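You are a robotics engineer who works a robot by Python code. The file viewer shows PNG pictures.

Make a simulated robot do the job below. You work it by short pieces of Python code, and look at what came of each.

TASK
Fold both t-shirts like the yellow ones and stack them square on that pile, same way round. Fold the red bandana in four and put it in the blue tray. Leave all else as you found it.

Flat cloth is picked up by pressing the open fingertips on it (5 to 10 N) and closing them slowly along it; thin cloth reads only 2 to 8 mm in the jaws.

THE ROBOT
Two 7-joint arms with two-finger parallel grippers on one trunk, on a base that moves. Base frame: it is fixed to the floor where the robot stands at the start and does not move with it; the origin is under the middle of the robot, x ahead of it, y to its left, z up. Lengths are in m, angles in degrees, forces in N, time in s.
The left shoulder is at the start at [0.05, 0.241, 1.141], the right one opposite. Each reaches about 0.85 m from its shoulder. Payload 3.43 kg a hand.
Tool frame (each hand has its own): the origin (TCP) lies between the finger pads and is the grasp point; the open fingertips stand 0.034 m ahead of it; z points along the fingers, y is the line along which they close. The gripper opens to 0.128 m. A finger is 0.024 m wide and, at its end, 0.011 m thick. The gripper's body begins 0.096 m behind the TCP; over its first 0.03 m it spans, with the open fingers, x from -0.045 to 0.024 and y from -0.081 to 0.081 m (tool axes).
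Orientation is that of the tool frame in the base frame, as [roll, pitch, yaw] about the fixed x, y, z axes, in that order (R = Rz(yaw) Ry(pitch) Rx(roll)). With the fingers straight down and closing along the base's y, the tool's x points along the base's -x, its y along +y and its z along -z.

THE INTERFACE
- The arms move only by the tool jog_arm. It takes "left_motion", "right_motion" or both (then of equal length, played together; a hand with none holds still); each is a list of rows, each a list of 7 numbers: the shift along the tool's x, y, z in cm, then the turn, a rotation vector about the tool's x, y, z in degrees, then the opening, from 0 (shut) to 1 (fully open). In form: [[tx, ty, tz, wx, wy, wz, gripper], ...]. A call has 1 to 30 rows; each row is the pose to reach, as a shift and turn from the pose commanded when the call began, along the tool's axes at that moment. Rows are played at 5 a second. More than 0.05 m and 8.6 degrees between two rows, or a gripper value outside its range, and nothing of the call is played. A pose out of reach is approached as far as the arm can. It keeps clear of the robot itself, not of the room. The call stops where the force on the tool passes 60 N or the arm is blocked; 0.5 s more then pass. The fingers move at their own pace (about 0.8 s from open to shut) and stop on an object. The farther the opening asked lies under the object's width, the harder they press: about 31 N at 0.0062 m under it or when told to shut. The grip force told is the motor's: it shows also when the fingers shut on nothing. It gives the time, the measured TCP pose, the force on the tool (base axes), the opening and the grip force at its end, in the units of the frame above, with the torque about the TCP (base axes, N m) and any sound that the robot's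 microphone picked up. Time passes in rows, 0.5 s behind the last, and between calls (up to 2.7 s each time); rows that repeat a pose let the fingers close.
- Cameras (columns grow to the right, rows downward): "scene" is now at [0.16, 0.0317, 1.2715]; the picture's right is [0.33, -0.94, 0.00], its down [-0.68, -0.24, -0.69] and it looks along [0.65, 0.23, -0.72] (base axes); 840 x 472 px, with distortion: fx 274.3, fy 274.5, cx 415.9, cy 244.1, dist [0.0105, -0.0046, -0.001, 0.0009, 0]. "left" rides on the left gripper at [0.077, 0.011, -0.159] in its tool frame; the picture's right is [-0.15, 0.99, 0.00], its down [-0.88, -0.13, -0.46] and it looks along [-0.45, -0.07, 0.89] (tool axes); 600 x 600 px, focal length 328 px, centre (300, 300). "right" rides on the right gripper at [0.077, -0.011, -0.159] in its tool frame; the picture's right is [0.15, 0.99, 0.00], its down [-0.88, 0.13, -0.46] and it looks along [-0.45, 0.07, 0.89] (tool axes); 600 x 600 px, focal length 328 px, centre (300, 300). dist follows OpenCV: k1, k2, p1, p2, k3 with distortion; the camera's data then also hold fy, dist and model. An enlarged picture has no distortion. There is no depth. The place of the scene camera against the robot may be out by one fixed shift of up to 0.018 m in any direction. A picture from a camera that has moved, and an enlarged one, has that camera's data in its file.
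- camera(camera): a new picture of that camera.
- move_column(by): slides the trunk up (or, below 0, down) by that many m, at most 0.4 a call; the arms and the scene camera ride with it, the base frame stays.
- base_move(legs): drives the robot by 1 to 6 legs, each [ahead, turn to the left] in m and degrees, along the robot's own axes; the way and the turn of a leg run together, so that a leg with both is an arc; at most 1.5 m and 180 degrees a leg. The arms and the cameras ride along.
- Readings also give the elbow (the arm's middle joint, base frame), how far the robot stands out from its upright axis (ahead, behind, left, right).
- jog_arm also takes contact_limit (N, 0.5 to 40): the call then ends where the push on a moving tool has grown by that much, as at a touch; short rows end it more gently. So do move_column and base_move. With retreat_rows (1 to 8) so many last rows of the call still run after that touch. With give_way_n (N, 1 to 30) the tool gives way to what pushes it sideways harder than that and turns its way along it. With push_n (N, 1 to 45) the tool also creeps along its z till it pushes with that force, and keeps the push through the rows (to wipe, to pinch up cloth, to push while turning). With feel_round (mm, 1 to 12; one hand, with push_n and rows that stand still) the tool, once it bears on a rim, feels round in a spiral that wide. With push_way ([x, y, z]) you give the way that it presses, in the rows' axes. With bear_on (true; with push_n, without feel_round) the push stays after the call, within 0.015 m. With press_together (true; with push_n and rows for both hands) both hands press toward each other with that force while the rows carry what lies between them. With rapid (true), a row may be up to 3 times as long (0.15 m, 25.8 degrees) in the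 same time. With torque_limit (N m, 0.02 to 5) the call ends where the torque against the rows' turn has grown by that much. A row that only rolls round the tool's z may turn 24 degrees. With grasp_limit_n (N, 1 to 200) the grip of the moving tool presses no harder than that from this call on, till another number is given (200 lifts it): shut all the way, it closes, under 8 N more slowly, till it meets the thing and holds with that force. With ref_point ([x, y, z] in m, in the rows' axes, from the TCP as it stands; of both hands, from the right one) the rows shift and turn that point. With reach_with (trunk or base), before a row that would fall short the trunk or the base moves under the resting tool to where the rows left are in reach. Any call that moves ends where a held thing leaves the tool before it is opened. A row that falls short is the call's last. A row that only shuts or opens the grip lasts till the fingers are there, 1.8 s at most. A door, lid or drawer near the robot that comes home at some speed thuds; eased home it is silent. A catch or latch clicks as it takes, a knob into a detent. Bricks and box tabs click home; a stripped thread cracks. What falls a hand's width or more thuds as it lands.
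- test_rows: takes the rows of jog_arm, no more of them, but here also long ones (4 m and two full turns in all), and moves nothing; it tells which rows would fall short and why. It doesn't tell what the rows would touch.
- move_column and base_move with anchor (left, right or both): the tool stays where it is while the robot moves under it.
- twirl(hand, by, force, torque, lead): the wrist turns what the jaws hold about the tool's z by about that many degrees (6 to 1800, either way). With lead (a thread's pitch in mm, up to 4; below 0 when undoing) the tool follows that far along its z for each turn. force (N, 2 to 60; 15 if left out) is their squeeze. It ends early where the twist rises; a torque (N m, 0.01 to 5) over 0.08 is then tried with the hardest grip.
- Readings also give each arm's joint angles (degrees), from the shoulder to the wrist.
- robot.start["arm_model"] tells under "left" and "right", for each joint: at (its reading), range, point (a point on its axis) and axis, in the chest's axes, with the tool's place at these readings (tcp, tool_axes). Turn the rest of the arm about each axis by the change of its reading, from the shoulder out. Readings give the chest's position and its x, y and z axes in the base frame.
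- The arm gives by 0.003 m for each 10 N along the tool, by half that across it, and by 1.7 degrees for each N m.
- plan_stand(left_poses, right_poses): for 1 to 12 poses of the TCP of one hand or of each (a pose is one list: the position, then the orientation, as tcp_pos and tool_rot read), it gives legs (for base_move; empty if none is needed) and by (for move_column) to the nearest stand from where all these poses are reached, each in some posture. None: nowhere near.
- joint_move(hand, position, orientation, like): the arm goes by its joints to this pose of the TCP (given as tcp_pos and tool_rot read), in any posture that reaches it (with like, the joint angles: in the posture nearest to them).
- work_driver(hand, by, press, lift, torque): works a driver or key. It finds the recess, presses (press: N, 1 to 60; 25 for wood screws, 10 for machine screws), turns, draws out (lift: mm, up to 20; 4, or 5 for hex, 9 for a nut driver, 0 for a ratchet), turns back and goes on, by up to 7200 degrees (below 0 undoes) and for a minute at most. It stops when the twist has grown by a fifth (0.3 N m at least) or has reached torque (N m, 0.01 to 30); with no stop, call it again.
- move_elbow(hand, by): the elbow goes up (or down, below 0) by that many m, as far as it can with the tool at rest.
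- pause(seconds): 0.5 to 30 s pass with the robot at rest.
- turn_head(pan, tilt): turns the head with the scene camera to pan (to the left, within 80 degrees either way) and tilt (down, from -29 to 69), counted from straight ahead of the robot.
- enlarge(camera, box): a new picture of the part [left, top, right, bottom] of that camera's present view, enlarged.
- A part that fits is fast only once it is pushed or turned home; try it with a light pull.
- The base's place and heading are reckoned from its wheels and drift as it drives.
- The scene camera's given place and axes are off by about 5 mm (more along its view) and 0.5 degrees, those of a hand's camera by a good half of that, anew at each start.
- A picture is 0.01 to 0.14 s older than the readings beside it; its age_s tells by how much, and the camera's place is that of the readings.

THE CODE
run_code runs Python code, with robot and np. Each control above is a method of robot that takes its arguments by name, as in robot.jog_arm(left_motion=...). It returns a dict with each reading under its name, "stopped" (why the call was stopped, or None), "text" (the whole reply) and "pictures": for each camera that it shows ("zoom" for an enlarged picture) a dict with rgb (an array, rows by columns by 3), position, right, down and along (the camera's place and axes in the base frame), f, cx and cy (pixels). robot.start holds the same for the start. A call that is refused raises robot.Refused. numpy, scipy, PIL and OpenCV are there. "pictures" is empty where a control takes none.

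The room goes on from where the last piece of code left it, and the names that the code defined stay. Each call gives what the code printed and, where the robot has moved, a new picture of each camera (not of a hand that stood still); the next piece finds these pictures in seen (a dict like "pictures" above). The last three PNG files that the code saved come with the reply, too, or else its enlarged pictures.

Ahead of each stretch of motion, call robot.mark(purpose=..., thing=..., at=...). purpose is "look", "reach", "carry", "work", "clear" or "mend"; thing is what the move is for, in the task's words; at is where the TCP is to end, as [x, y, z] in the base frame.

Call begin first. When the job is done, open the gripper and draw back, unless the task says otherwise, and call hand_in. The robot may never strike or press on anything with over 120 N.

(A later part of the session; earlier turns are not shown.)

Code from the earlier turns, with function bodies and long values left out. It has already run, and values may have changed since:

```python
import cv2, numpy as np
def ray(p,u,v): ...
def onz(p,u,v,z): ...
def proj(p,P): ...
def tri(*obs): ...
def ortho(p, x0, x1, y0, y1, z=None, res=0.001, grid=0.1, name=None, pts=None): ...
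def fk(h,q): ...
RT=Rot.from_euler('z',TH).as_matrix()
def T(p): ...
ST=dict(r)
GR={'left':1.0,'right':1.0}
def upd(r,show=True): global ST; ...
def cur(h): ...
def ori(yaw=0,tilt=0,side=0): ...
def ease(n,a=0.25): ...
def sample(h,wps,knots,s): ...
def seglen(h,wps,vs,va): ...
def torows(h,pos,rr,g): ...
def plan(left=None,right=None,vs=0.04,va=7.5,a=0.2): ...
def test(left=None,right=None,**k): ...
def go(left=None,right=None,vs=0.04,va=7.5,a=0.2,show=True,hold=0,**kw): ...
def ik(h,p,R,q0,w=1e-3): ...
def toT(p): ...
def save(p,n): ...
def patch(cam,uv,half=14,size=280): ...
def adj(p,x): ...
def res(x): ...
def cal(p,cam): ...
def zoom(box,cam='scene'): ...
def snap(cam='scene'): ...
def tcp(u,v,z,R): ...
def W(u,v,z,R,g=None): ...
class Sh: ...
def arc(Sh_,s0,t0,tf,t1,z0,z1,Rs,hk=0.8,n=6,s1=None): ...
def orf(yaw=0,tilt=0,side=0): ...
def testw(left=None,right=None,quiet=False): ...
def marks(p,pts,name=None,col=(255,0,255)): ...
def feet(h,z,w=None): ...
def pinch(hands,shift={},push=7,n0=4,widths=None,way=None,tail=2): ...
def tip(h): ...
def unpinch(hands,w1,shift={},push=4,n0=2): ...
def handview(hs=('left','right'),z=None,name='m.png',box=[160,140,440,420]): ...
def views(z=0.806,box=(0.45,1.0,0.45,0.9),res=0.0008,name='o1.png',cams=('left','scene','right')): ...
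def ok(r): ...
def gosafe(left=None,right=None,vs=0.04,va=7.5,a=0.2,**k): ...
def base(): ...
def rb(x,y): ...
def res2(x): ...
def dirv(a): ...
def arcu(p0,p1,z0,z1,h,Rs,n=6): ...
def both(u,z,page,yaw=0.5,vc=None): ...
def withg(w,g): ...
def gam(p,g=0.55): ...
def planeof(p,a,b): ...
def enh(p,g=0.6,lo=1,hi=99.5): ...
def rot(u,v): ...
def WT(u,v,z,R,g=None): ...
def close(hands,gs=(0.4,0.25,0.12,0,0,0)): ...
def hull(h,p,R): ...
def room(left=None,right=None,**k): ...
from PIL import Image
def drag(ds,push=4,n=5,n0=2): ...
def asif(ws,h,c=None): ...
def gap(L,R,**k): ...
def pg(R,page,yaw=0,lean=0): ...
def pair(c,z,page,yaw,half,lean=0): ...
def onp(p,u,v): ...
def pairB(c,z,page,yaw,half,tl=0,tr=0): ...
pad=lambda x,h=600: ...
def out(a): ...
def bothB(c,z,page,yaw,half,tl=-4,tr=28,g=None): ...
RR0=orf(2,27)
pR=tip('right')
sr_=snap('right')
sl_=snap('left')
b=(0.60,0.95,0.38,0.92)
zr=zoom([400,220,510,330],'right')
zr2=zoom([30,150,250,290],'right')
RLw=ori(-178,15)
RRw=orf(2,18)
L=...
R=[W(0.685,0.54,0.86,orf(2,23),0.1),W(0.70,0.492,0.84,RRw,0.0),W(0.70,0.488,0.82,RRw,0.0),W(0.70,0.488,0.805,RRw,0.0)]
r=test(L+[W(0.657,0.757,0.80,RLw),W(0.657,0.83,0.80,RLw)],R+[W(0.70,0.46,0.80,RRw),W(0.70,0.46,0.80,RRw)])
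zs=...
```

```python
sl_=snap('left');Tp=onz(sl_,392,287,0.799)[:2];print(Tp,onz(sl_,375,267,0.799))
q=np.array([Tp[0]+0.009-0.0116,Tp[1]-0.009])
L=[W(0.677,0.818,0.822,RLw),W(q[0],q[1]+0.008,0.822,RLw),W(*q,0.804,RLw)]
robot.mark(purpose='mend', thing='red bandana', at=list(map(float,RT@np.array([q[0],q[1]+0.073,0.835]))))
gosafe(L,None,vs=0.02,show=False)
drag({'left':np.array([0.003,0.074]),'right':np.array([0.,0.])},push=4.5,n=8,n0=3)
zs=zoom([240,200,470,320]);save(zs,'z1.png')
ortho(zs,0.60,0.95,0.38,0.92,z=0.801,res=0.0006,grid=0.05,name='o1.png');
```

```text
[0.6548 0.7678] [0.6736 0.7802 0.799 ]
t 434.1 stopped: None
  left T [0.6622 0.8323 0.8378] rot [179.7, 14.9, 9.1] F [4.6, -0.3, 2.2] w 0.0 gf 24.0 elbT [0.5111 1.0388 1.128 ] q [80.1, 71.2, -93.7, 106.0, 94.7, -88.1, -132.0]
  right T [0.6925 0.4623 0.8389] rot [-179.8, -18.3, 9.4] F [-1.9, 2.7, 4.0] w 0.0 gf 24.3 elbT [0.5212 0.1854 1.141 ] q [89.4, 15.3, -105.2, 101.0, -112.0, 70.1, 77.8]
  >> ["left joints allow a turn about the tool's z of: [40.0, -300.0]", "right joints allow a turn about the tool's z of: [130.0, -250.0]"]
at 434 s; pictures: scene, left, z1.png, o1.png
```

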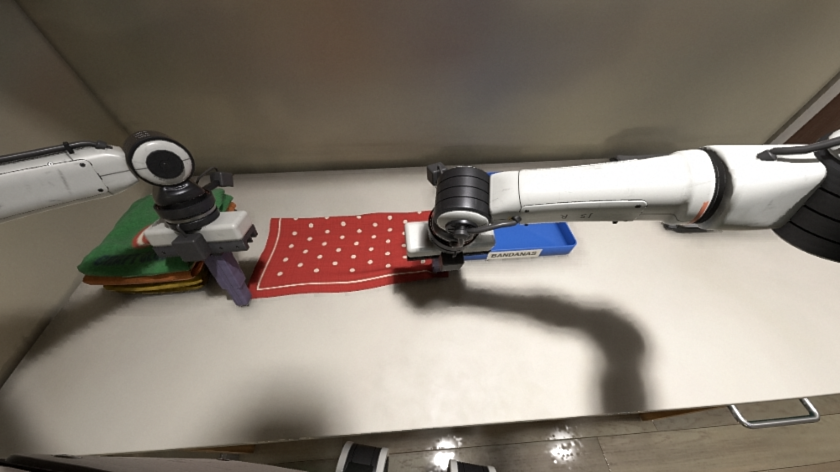

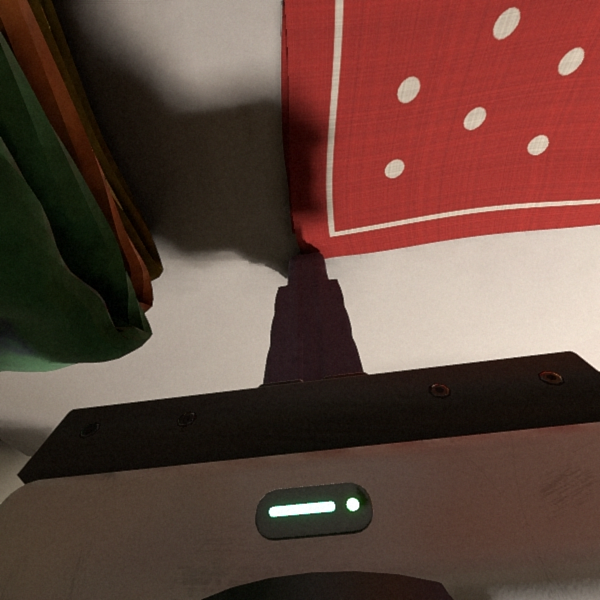

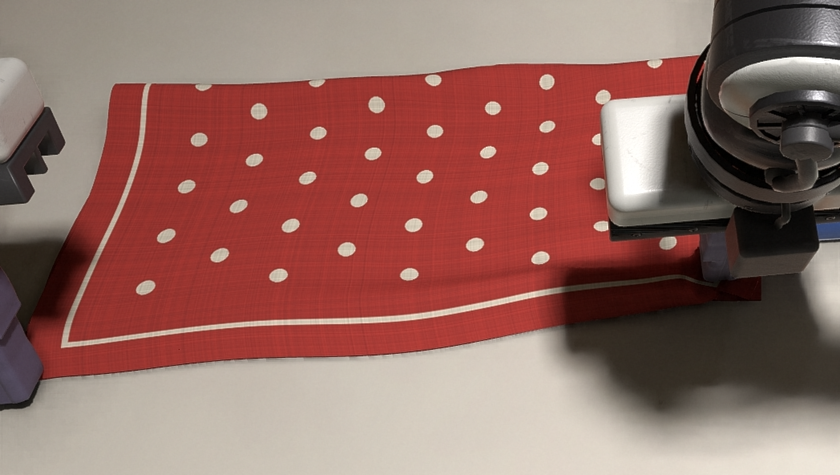

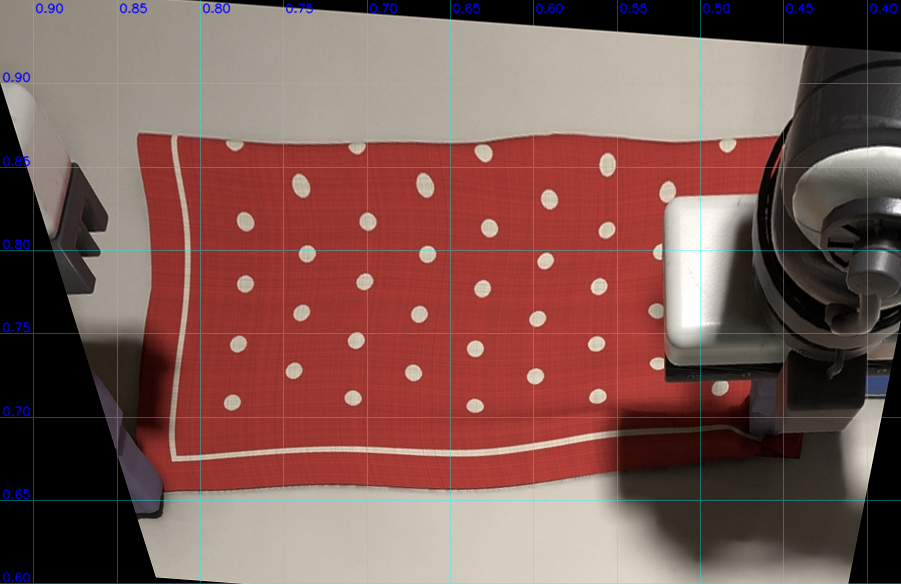

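```python
w0=0.032;gB=w0/0.128
RL0=ori(-180,-2);RR0=orf(0,20)
pl=np.array([0.836,0.634]);pr=np.array([0.703,0.639])
pL=tip('left');pR=tip('right')
L=[W(pL[0],pL[1],0.83,RLw,0.05),W(0.76,0.75,0.865,ori(-179,6),gB),W(*pl,0.845,RL0,gB),W(*pl,0.82,RL0,gB)]
R=[W(pR[0],pR[1]+0.002,0.83,RRw,0.05),W(0.695,0.55,0.86,orf(1,20),gB),W(*pr,0.845,RR0,gB),W(*pr,0.82,RR0,gB)]
print(gap(L,R))
robot.mark(purpose='reach', thing='red bandana', at=list(map(float,RT@L[-1][0])))
gosafe(L,R,vs=0.03)
sr_=snap('right');sl_=snap('left');b=(0.62,0.92,0.40,0.88)
Image.fromarray(np.vstack([ortho(q,*b,z=0.802,res=0.0005,grid=0.05,pts=[pl,pr]) for q in (sr_,sl_)])).save('o1.png')
```

```text
[0.209 0.204 0.173 0.121 0.076 0.057 0.032 0.032 0.045 0.041 0.041]
t 437.2 stopped: None
  left T [0.836  0.6353 0.851 ] rot [-179.6, -1.6, 7.7] F [3.1, 0.8, 0.5] w 0.0319 gf 0.1 elbT [0.6364 0.8622 1.119 ] q [84.6, 30.5, -92.1, 71.8, 85.5, -83.3, -126.0]
  right T [0.6922 0.6372 0.8518] rot [179.6, -19.7, 7.2] F [1.1, -0.9, -0.9] w 0.0321 gf 0.2 elbT [0.5448 0.3518 1.132 ] q [88.1, -16.0, -101.7, 76.3, -109.2, 76.6, 85.1]
  >> ["left joints allow a turn about the tool's z of: [40.0, -300.0]", "right joints allow a turn about the tool's z of: [90.0, -110.0]"]
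at 437 s; pictures: scene, right, left, o1.png
```

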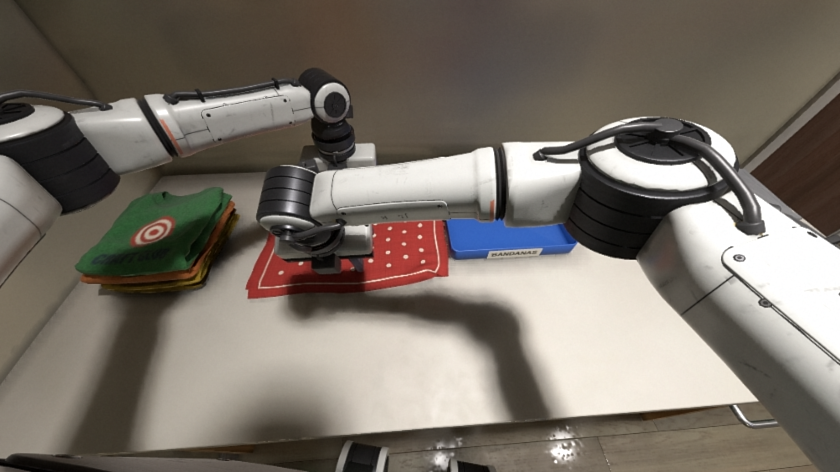

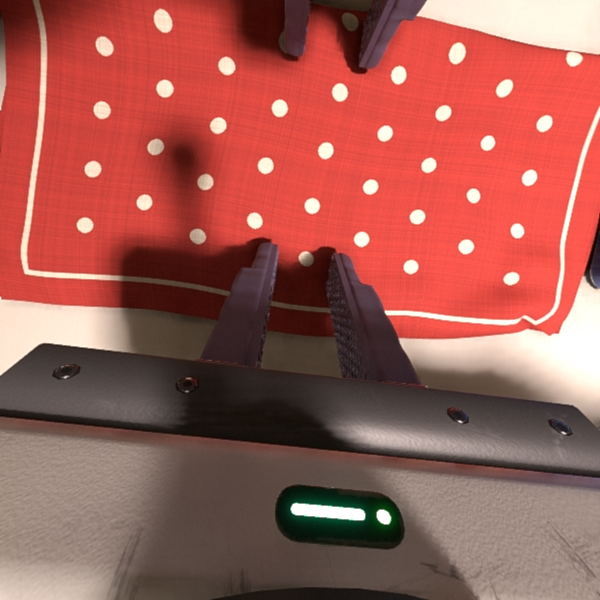

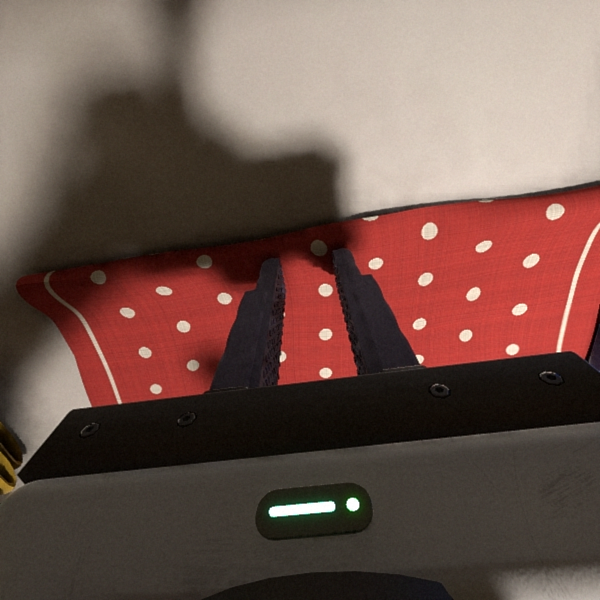

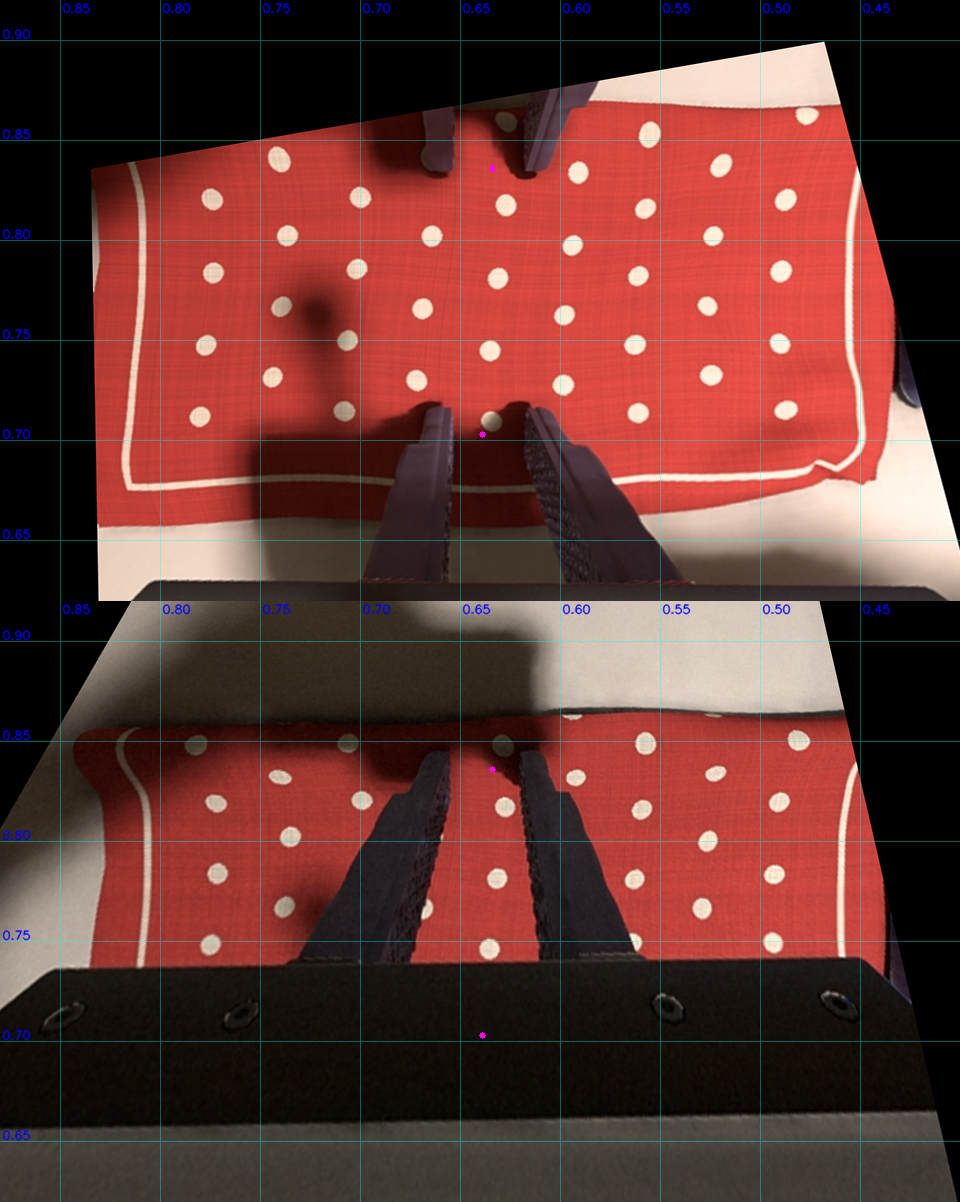

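```python
import inspect
print(cur('left'),cur('right'))
```

```text
(array([0.836 , 0.6353, 0.851 ]), array([[ 0.9996,  0.0054,  0.0279],
       [ 0.0052, -1.    ,  0.0071],
       [ 0.0279, -0.007 , -0.9996]])) (array([0.6922, 0.6372, 0.8518]), array([[ 0.9415, -0.0058,  0.3371],
       [-0.0033, -1.    , -0.0082],
       [ 0.3371,  0.0066, -0.9414]]))
at 437 s; pictures: none, as the robot has not moved
```

```python
s=snap('scene');Image.fromarray(s['rgb']).resize((1680,944)).save('s.png')
views(z=0.804,box=(0.55,1.02,0.1,0.9),res=0.0012,name='o1.png')
handview(z=0.803,name='m.png',box=[100,80,500,480])
print(GR,tip('left'),tip('right'))
```

```text
{'left': 0.25, 'right': 0.25} [0.8369 0.6356 0.8167] [0.7037 0.6369 0.8157]
at 437 s; pictures: s.png, m.png
```

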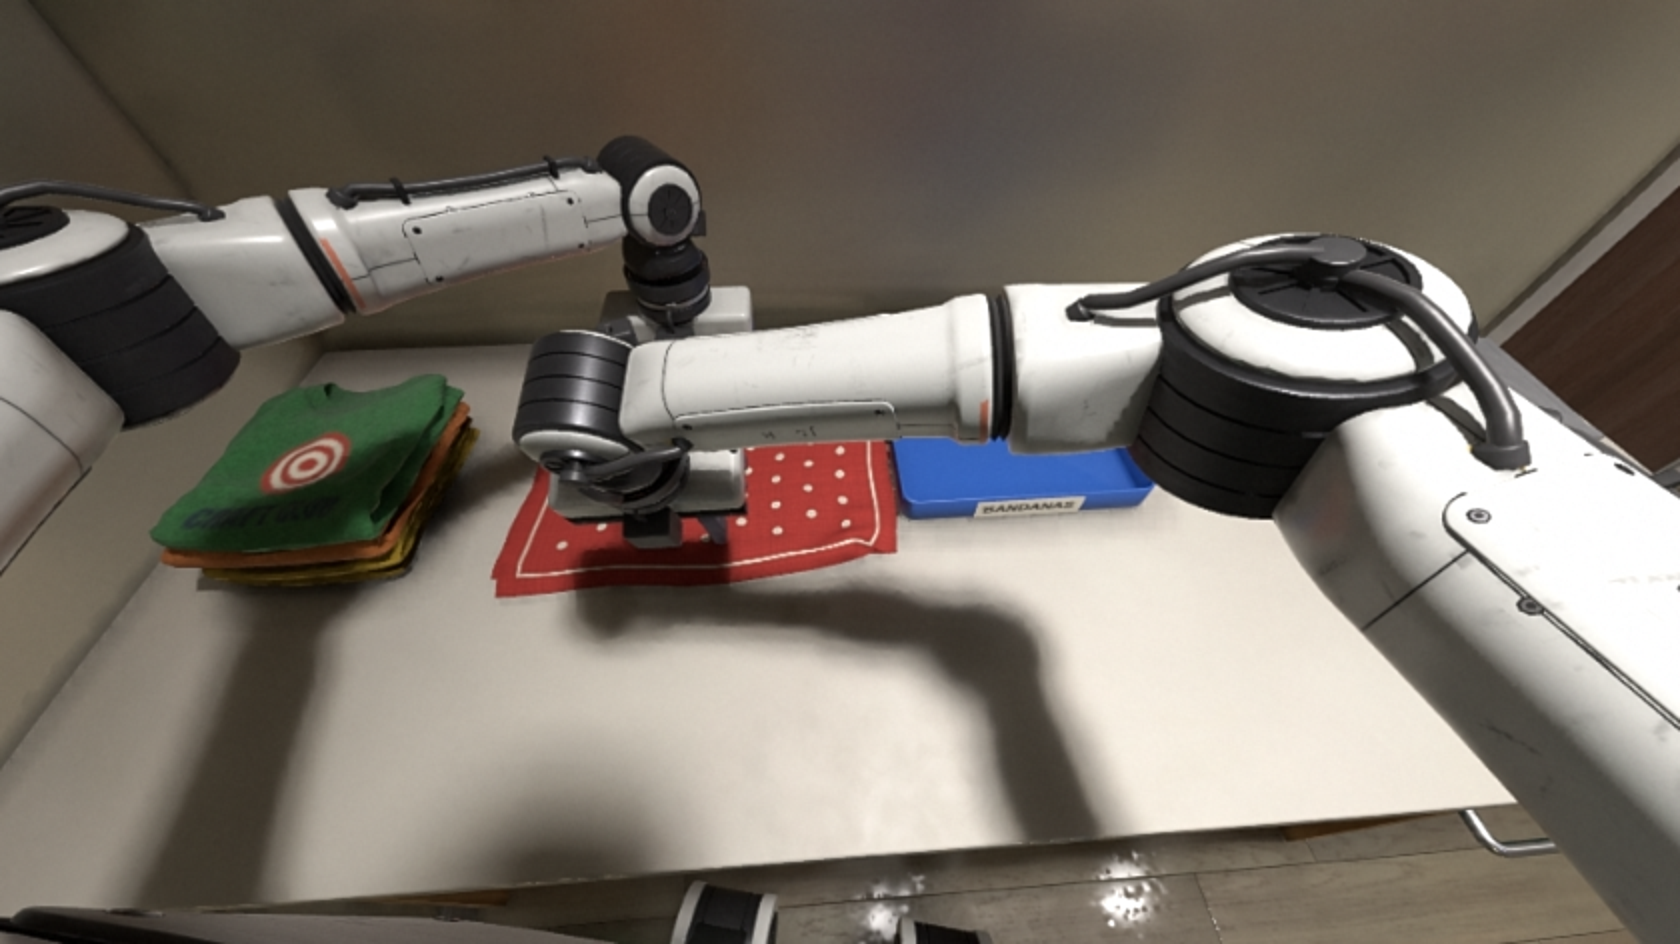

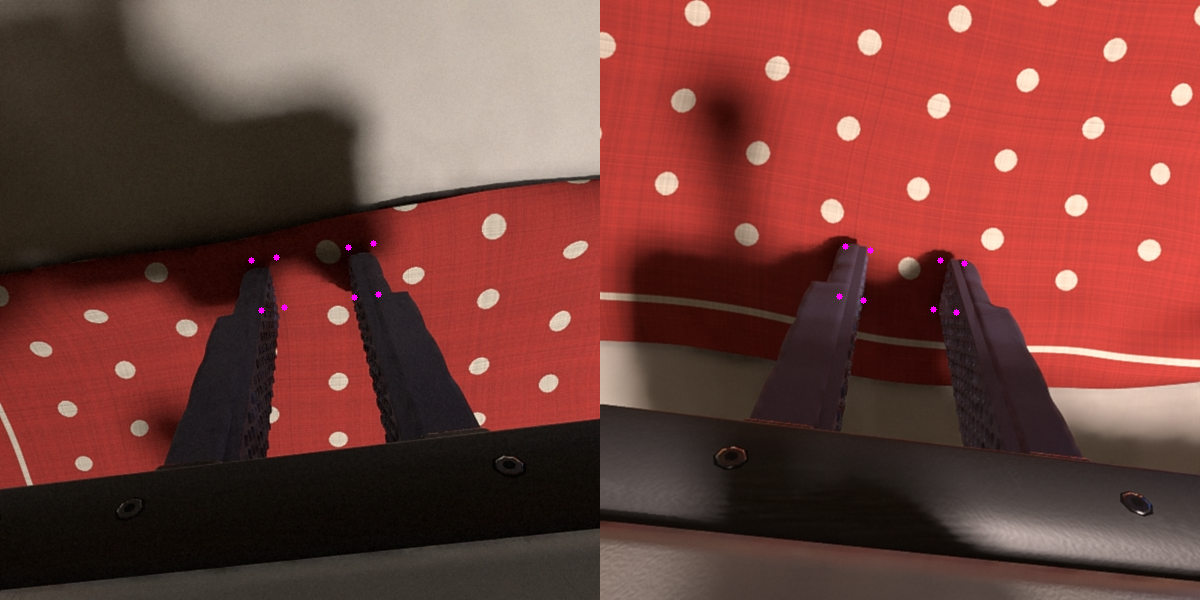

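```python
robot.mark(purpose='reach',thing='red bandana',at=list(map(float,RT@np.array([0.836,0.632,0.836]))))
gosafe([W(0.836,0.632,0.805,RL0,0.25)],[W(0.703,0.639,0.805,RR0,0.25)],vs=0.01,show=False)
pinch(['left','right'],{},push=7,tail=3,widths=[0.028,0.024,0.02,0.016,0.0])
print(tip('left'),tip('right'))
handview(z=0.803,name='m.png',box=[100,80,500,480]);
```

```text
t 446.4 stopped: None
  left T [0.8335 0.6311 0.8368] rot [179.6, -2.2, 7.4] F [3.5, 0.5, 6.6] w 0.0 gf 16.1 elbT [0.6354 0.8624 1.111 ] q [82.8, 30.5, -91.8, 72.4, 84.2, -81.3, -125.6]
  right T [0.692  0.6407 0.8394] rot [-179.8, -20.2, 7.6] F [1.5, 0.1, 7.7] w 0.0078 gf 21.5 elbT [0.5441 0.3539 1.125 ] q [86.7, -16.3, -102.9, 75.8, -110.8, 74.9, 85.3]
  >> ['left_mean force: [3.47, 1.06, 6.0]', 'right_mean force: [0.7, 0.81, 7.02]', "left joints allow a turn about the tool's z of: [40.0, -300.0]", "right joints allow a turn about the tool's z of: [90.0, -80.0]"]
[0.8348 0.6309 0.8024] [0.7037 0.6409 0.8033]
at 446 s; pictures: scene, right, left, m.png
```

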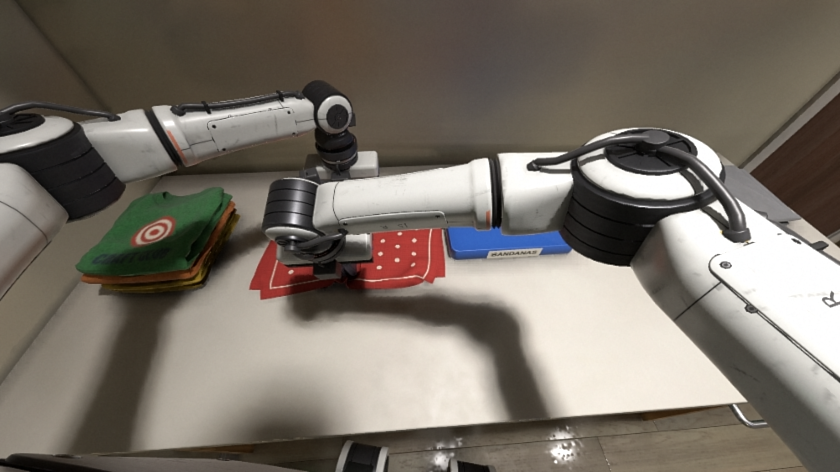

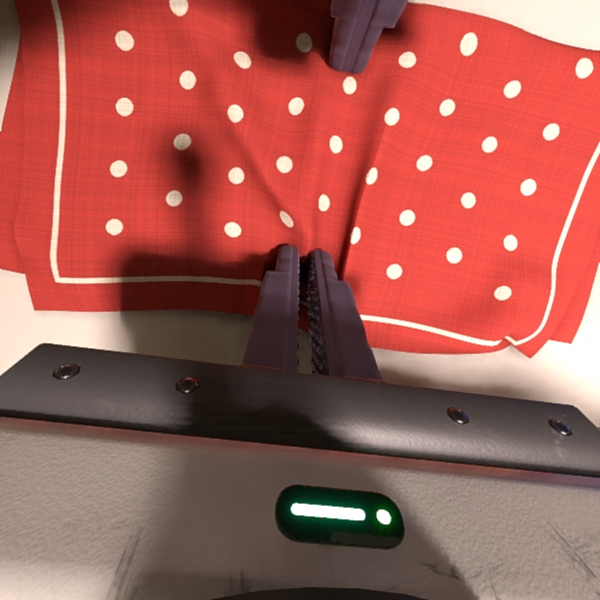

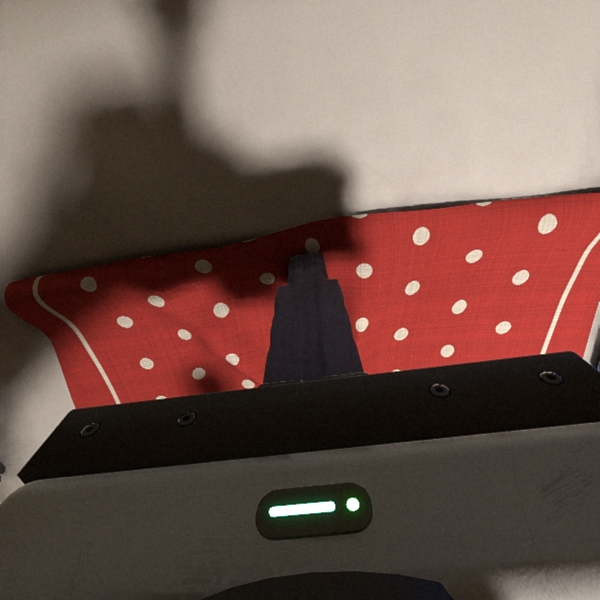

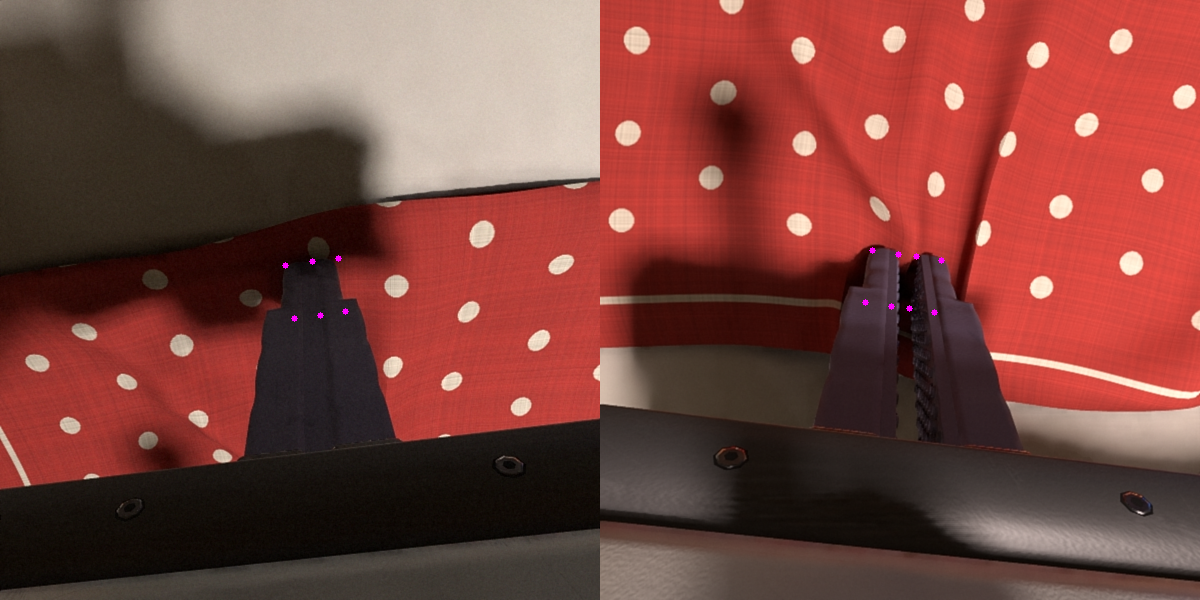

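```python
views(z=0.804,box=(0.6,0.92,0.38,0.9),res=0.0008,name='o1.png',cams=('right','scene'))
z1=zoom([220,200,400,380],'right');z2=zoom([230,210,470,320],'scene')
Image.fromarray(gam(z1['rgb'],0.6) if True else z1['rgb']).save('a.png');Image.fromarray(z2['rgb']).save('b.png')
```

```text
Traceback (most recent call last):
  File "code187", line 3, in <module>
    Image.fromarray(gam(z1['rgb'],0.6) if True else z1['rgb']).save('a.png');Image.fromarray(z2['rgb']).save('b.png')
                    ~~~^^^^^^^^^^^^^^^
  File "code79", line 2, in gam
    def gam(p,g=0.55): return np.clip((p['rgb']/255.)**g*255,0,255).astype(np.uint8)
                                       ~^^^^^^^
IndexError: only integers, slices (`:`), ellipsis (`...`), numpy.newaxis (`None`) and integer or boolean arrays are valid indices
at 446 s; pictures: o1.png
```

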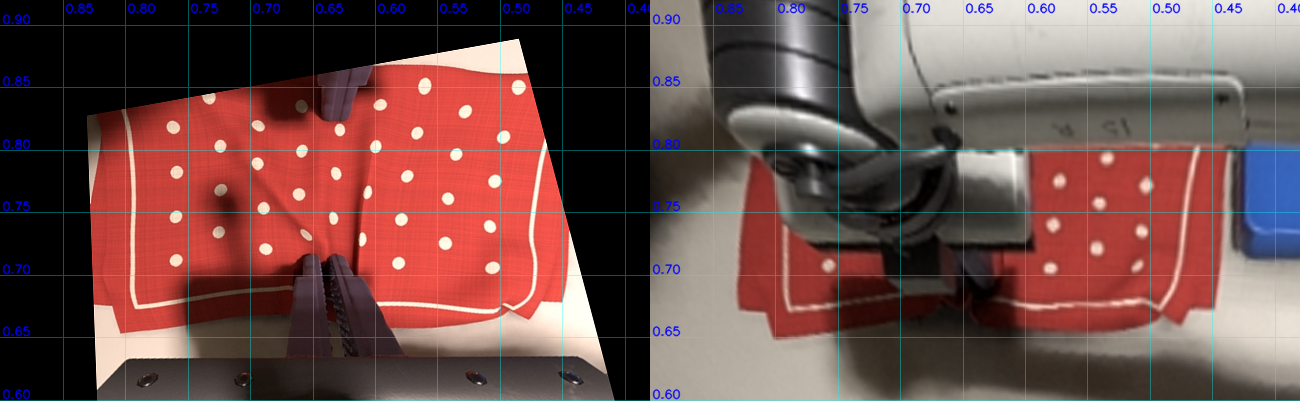

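```python
z1=zoom([230,200,400,370],'right');z2=zoom([290,235,410,305],'scene');z3=zoom([220,170,400,350],'left')
Image.fromarray(np.hstack([gam(z1,0.6),gam(z3,0.5)])).save('a.png');Image.fromarray(gam(z2,0.6)).save('b.png')
views(z=0.804,box=(0.6,0.92,0.38,0.9),res=0.0008,name='o1.png',cams=('left','right'))
```

```text
at 446 s; pictures: a.png, b.png, o1.png
```

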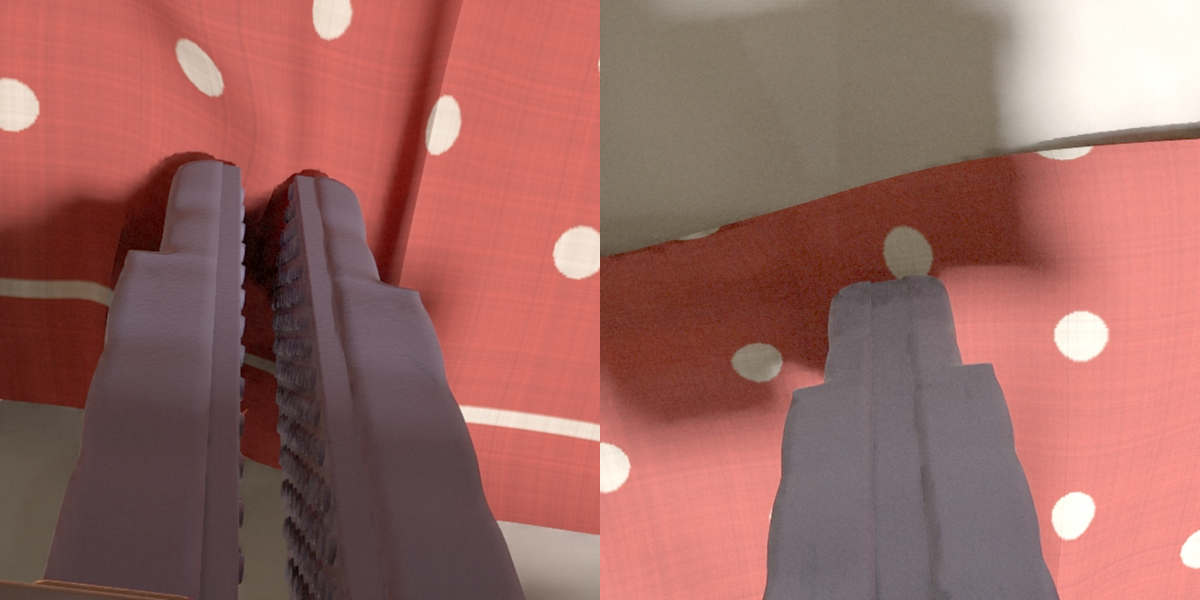

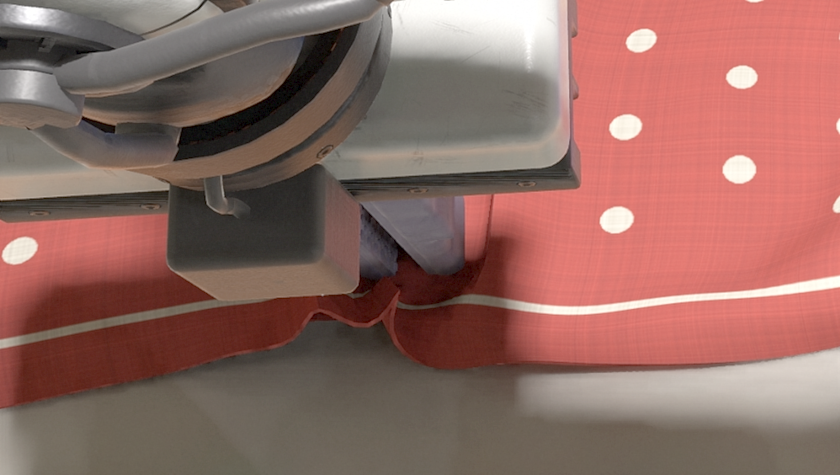

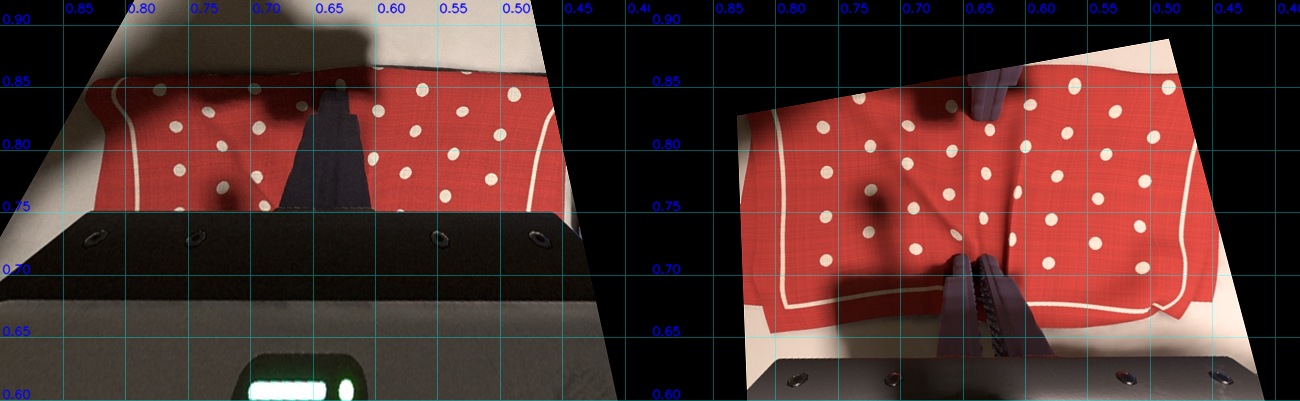

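```python
robot.mark(purpose='mend',thing='red bandana',at=list(map(float,RT@np.array([0.83,0.632,0.836]))))
gosafe([W(0.834,0.632,0.815,RL0,0.0),W(0.832,0.632,0.816,RL0,0.375),W(0.831,0.632,0.812,RL0,0.375),W(0.831,0.632,0.8045,RL0,0.375)],None,vs=0.006,show=False)
print(tip('left'),ST['left_gripper_width'])
pinch(['left'],{},push=9,tail=3,widths=[0.044,0.04,0.036,0.032,0.028,0.024,0.02,0.016,0.0])
print(tip('left'),tip('right'))
views(z=0.804,box=(0.6,0.92,0.38,0.9),res=0.0008,name='o1.png',cams=('left','right'))
```

```text
[0.8306 0.6324 0.8027] 0.0479
t 457.0 stopped: None
  left T [0.8297 0.632  0.8367] rot [-179.8, -2.2, 7.3] F [2.8, 1.3, 8.5] w 0.0057 gf 4.4 elbT [0.6345 0.8635 1.109 ] q [82.5, 30.7, -91.4, 73.4, 83.4, -82.1, -124.9]
  right T [0.6919 0.6406 0.8394] rot [-179.6, -20.5, 7.6] F [1.3, 3.0, 6.7] w 0.0078 gf 22.1 elbT [0.544  0.3529 1.125 ] q [86.7, -16.2, -103.0, 76.2, -111.1, 74.7, 85.6]
  >> ['left_mean force: [2.63, 1.23, 8.83]', 'right_mean force: [0.18, 2.09, 6.38]', "left joints allow a turn about the tool's z of: [40.0, -300.0]"]
[0.831  0.6321 0.8023] [0.7038 0.6409 0.8034]
at 457 s; pictures: scene, left, o1.png
```

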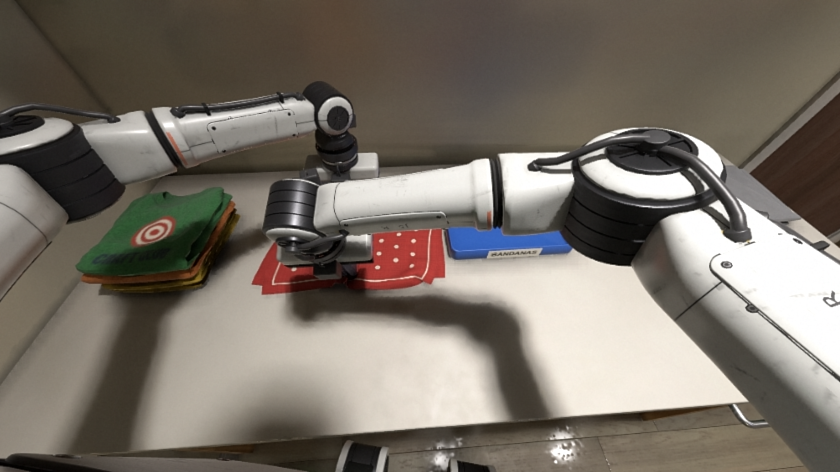

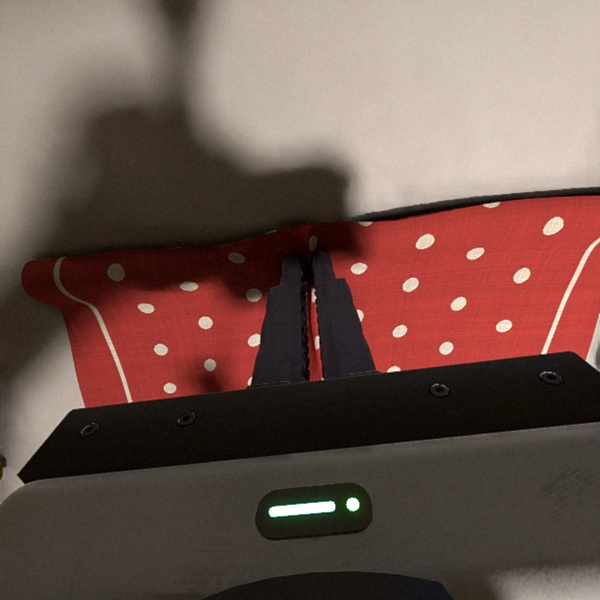

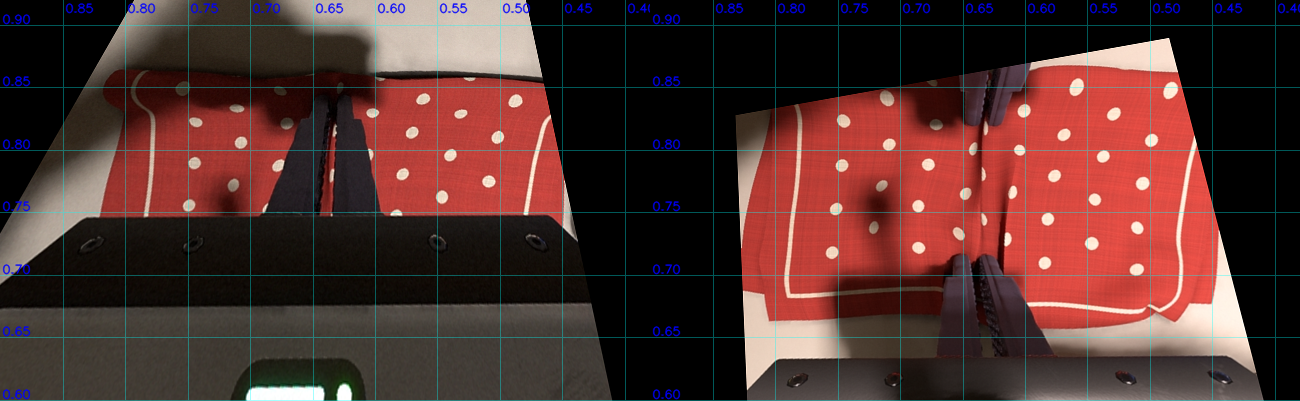

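```python
r=robot.camera(camera='left');print([k for k in r.keys()][:40])
print({k:ST[k] for k in ST if 'stand' in k or 'base' in k or 'column' in k or 'trunk' in k})
half=0.0637
def path(lst,tl=-2,tr=20):
    L=[];R=[]
    for (u,v,z,page,yaw) in lst:
        a,b=bothB((u,v),z,page,yaw,half,tl,tr,0.0);L.append(a);R.append(b)
    return L,R
for page in (30,40,50):
  for u in (0.96,0.98,1.0):
    L,R=path([(0.767,0.636,0.9,0,-90),(0.75,0.61,1.0,10,-75),(0.76,0.52,1.04,20,-45),(0.82,0.38,1.04,30,-15),(u,0.294,1.03,page,0)])
    r=testw(L,R,quiet=True);print(page,u,ok(r),'' if ok(r) else r['text'][:420].replace('\n',' | '))
```

```text
['stopped', 'text', 'taken', 'pictures']
{'trunk travel left (down, up)': [-0.318, 0.083], 'stands out': [0.66, 0.28, 0.44, 0.3]}
30 0.96 False left hand would fall short: row 5 (row 5: the arm would meet the robot's body; short by 0.054 m and 6.0 degrees; no clear posture reaches the last pose from here; it does with the base 0.2 m ahead and 0.0 to the left; it does with the tool turned by [-15.0, -23.0, -11.0] degrees about the base axes; with reach_with the robot looks for a place from which the rows are in reach) | right hand would fall short: row 5 (row 5
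30 0.98 False left hand would fall short: row 5 (row 5: the arm is stretched; short by 0.068 m and 6.0 degrees; no clear posture reaches the last pose from here; it does with the base 0.2 m ahead and 0.0 to the left; with reach_with the robot looks for a place from which the rows are in reach) | right hand would fall short: row 5 (row 5: the arm is stretched; short by 0.036 m and 3.0 degrees; no clear posture reaches the last pose f
30 1.0 False left hand would fall short: row 5 (row 5: the arm is stretched; short by 0.082 m and 7.0 degrees; no clear posture reaches the last pose from here; it does with the base 0.2 m ahead and 0.0 to the left; with reach_with the robot looks for a place from which the rows are in reach) | right hand would fall short: row 5 (row 5: the arm is stretched; short by 0.054 m and 4.0 degrees; no clear posture reaches the last pose f
40 0.96 False left hand would fall short: row 5 (row 5: the arm would meet the robot's body; short by 0.031 m and 4.0 degrees; no clear posture reaches the last pose from here; it does with the base 0.1 m ahead and 0.0 to the left; it does with the tool turned by [-13.0, -23.0, -14.0] degrees about the base axes; with reach_with the robot looks for a place from which the rows are in reach)
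40 0.98 False left hand would fall short: row 5 (row 5: the arm would meet the robot's body; short by 0.045 m and 5.0 degrees; no clear posture reaches the last pose from here; it does with the base 0.1 m ahead and 0.0 to the left; it does with the tool turned by [-13.0, -23.0, -14.0] degrees about the base axes; with reach_with the robot looks for a place from which the rows are in reach)
40 1.0 False left hand would fall short: row 5 (row 5: the arm is stretched; short by 0.059 m and 6.0 degrees; no clear posture reaches the last pose from here; it does with the base 0.2 m ahead and 0.0 to the left; it does with the tool turned by [-13.0, -23.0, -14.0] degrees about the base axes; with reach_with the robot looks for a place from which the rows are in reach) | right hand would fall short: row 5 (row 5: the arm is st
50 0.96 False left hand would fall short: row 5 (row 5: the arm would meet the robot's body; short by 0.009 m and 2.0 degrees; no clear posture reaches the last pose from here; it does with the base 0.1 m ahead and 0.0 to the left; it does with the tool turned by [-5.0, -11.0, -8.0] degrees about the base axes; with reach_with the robot looks for a place from which the rows are in reach)
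50 0.98 False left hand would fall short: row 5 (row 5: the arm would meet the robot's body; short by 0.021 m and 3.0 degrees; no clear posture reaches the last pose from here; it does with the base 0.1 m ahead and 0.0 to the left; it does with the tool turned by [-10.0, -23.0, -17.0] degrees about the base axes; with reach_with the robot looks for a place from which the rows are in reach)
50 1.0 False left hand would fall short: row 5 (row 5: the arm would meet the robot's body; short by 0.036 m and 5.0 degrees; no clear posture reaches the last pose from here; it does with the base 0.1 m ahead and 0.0 to the left; it does with the tool turned by [-10.0, -23.0, -17.0] degrees about the base axes; with reach_with the robot looks for a place from which the rows are in reach)
at 457 s; pictures: scene
```

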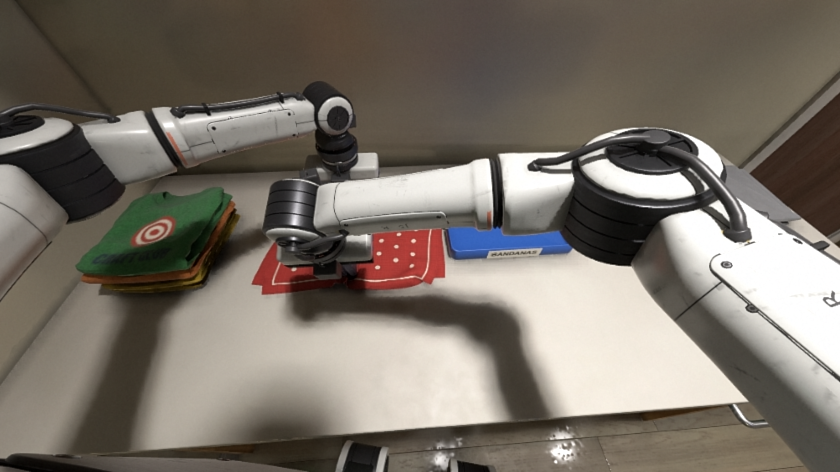

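```python
print(base())
def lay(uf,page,tl=-2,tr=20,vc=0.294,pe=25):
    return path([(0.80,vc+0.05,1.04,25,-10),(uf-0.06,vc,1.04,page-5,0),(uf,vc,1.02,page,0),(0.9,vc,0.93,page,0),(0.83,vc,0.86,(page+pe)/2,0),(0.765,vc,0.815,pe,0)],tl,tr)
pre=path([(0.767,0.636,0.9,0,-90),(0.75,0.61,1.0,10,-75),(0.76,0.55,1.04,20,-45)])
for hd in (-20,-28,-36):
  for page in (35,45,55):
    for uf in (0.95,0.985):
      L,R=lay(uf,page,tl=5,tr=20)
      r=testw(pre[0]+asif(L,hd),pre[1]+asif(R,hd),quiet=True)
      import re
      print(hd,page,uf,ok(r),'' if ok(r) else [(l[:5],re.findall(r'short: (rows? [\d, a-z]+)\(',l),re.findall(r'short by [\d.]+',l)[:1]) for l in r['text'].split('\n') if 'short' in l])
```

```text
(array([0.2381, 0.5557]), -11.8)
-20 35 0.95 False [('right', ['row 6, 7 '], ['short by 0.04'])]
-20 35 0.985 False [('right', ['row 5, 6, 7 '], ['short by 0.023'])]
-20 45 0.95 True 
-20 45 0.985 False [('right', ['row 6 '], ['short by 0.032'])]
-20 55 0.95 True 
-20 55 0.985 True 
-28 35 0.95 False [('right', ['row 5, 6, 7 '], ['short by 0.024'])]
-28 35 0.985 False [('right', ['row 5, 6, 7 '], ['short by 0.057'])]
-28 45 0.95 False [('right', ['row 6, 7 '], ['short by 0.034'])]
-28 45 0.985 False [('right', ['row 5, 6, 7 '], ['short by 0.022'])]
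-28 55 0.95 True 
-28 55 0.985 False [('right', ['row 6 '], ['short by 0.037'])]
-36 35 0.95 False [('right', ['row 5, 6, 7, 8 '], ['short by 0.059'])]
-36 35 0.985 False [('right', ['row 5, 6, 7, 8 '], ['short by 0.093'])]
-36 45 0.95 False [('right', ['row 5, 6, 7 '], ['short by 0.026'])]
-36 45 0.985 False [('right', ['row 5, 6, 7 '], ['short by 0.067'])]
-36 55 0.95 False [('right', ['row 6, 7 '], ['short by 0.039'])]
-36 55 0.985 False [('right', ['row 5, 6, 7 '], ['short by 0.028'])]
at 457 s; pictures: scene
```

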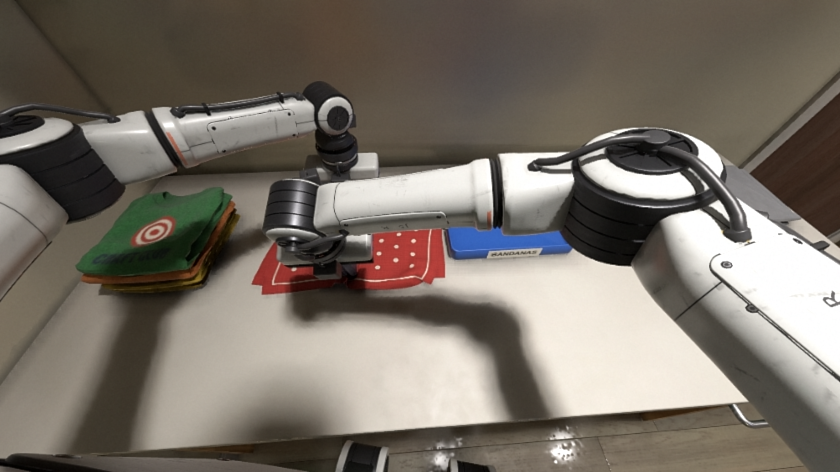

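```python
pL=tip('left');pR=tip('right');print(pL,pR,np.linalg.norm((pL-pR)[:2]))
robot.mark(purpose='work',thing='red bandana',at=list(map(float,RT@np.array([0.83,0.633,0.90]))))
L,R=path([(0.7674,0.6365,0.83,0,-93),(0.7674,0.6365,0.865,0,-92)])
gosafe(L,R,vs=0.012)
z2=zoom([240,205,470,325],'scene');Image.fromarray(gam(z2,0.6)).save('b.png')
```

```text
[0.831  0.6321 0.8023] [0.7038 0.6409 0.8034] 0.12753979623666434
t 458.6 stopped: None
  left T [0.8307 0.6349 0.8943] rot [-179.9, -1.7, 5.1] F [2.0, 0.8, 0.2] w 0.0023 gf 31.4 elbT [0.6351 0.8684 1.133 ] q [87.2, 31.8, -88.3, 74.8, 86.3, -88.6, -127.4]
  right T [0.693  0.6382 0.8969] rot [180.0, -19.7, 5.3] F [1.0, 0.7, -2.8] w 0.0074 gf 20.0 elbT [0.5447 0.3508 1.155 ] q [92.2, -15.7, -97.1, 77.1, -106.0, 80.9, 85.4]
  >> ["left joints allow a turn about the tool's z of: [40.0, -300.0]", "right joints allow a turn about the tool's z of: [90.0, -220.0]"]
at 459 s; pictures: scene, right, left, b.png
```

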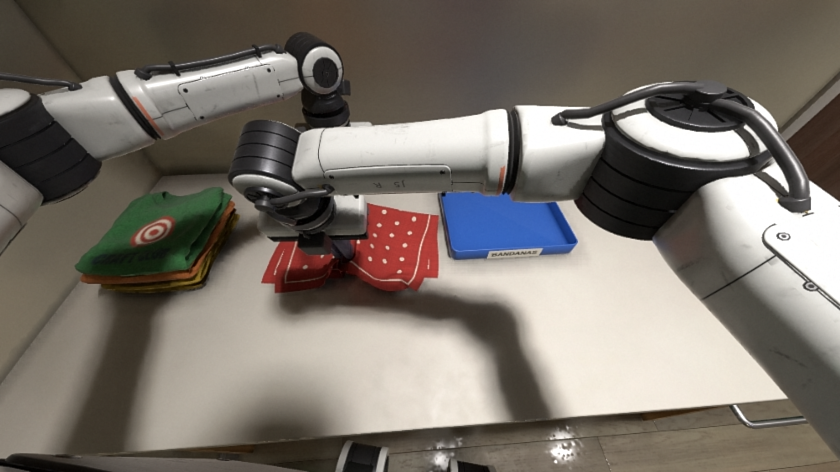

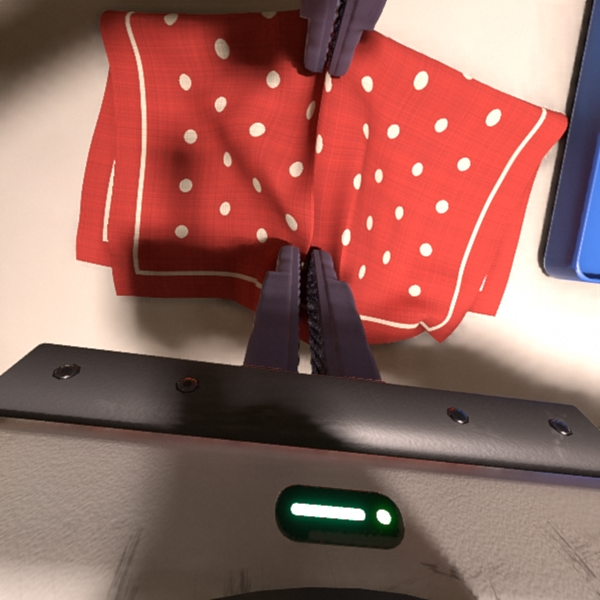

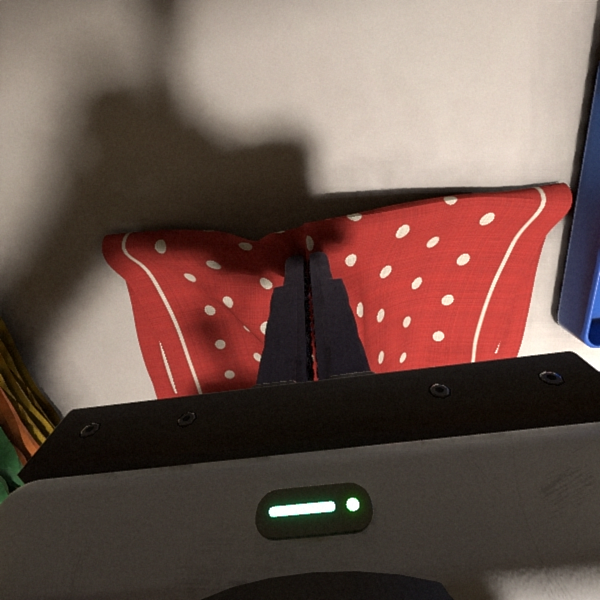

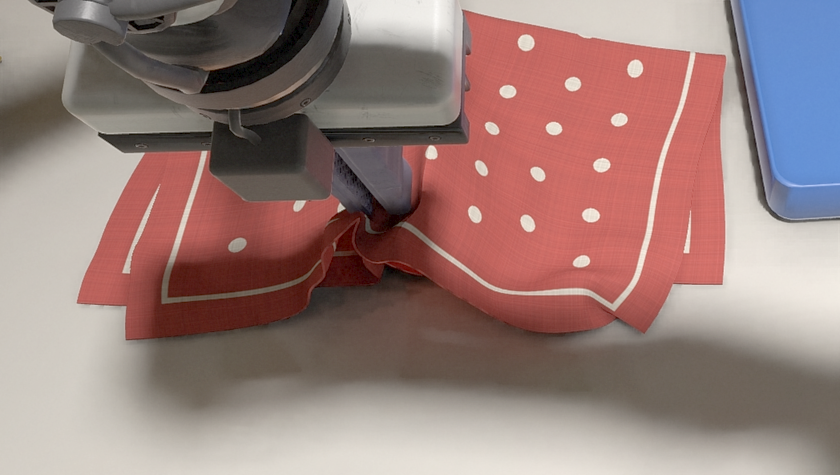

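```python
z2=zoom([305,245,385,295],'scene');Image.fromarray(gam(z2,0.5)).save('b.png')
views(z=0.801,box=(0.6,0.92,0.38,0.9),res=0.0008,name='o1.png',cams=('right','scene'))
z1=zoom([200,170,420,390],'right');z3=zoom([200,170,420,390],'left')
Image.fromarray(np.hstack([gam(z1,0.6),gam(z3,0.5)])).save('a.png')
```

```text
at 459 s; pictures: b.png, o1.png, a.png
```

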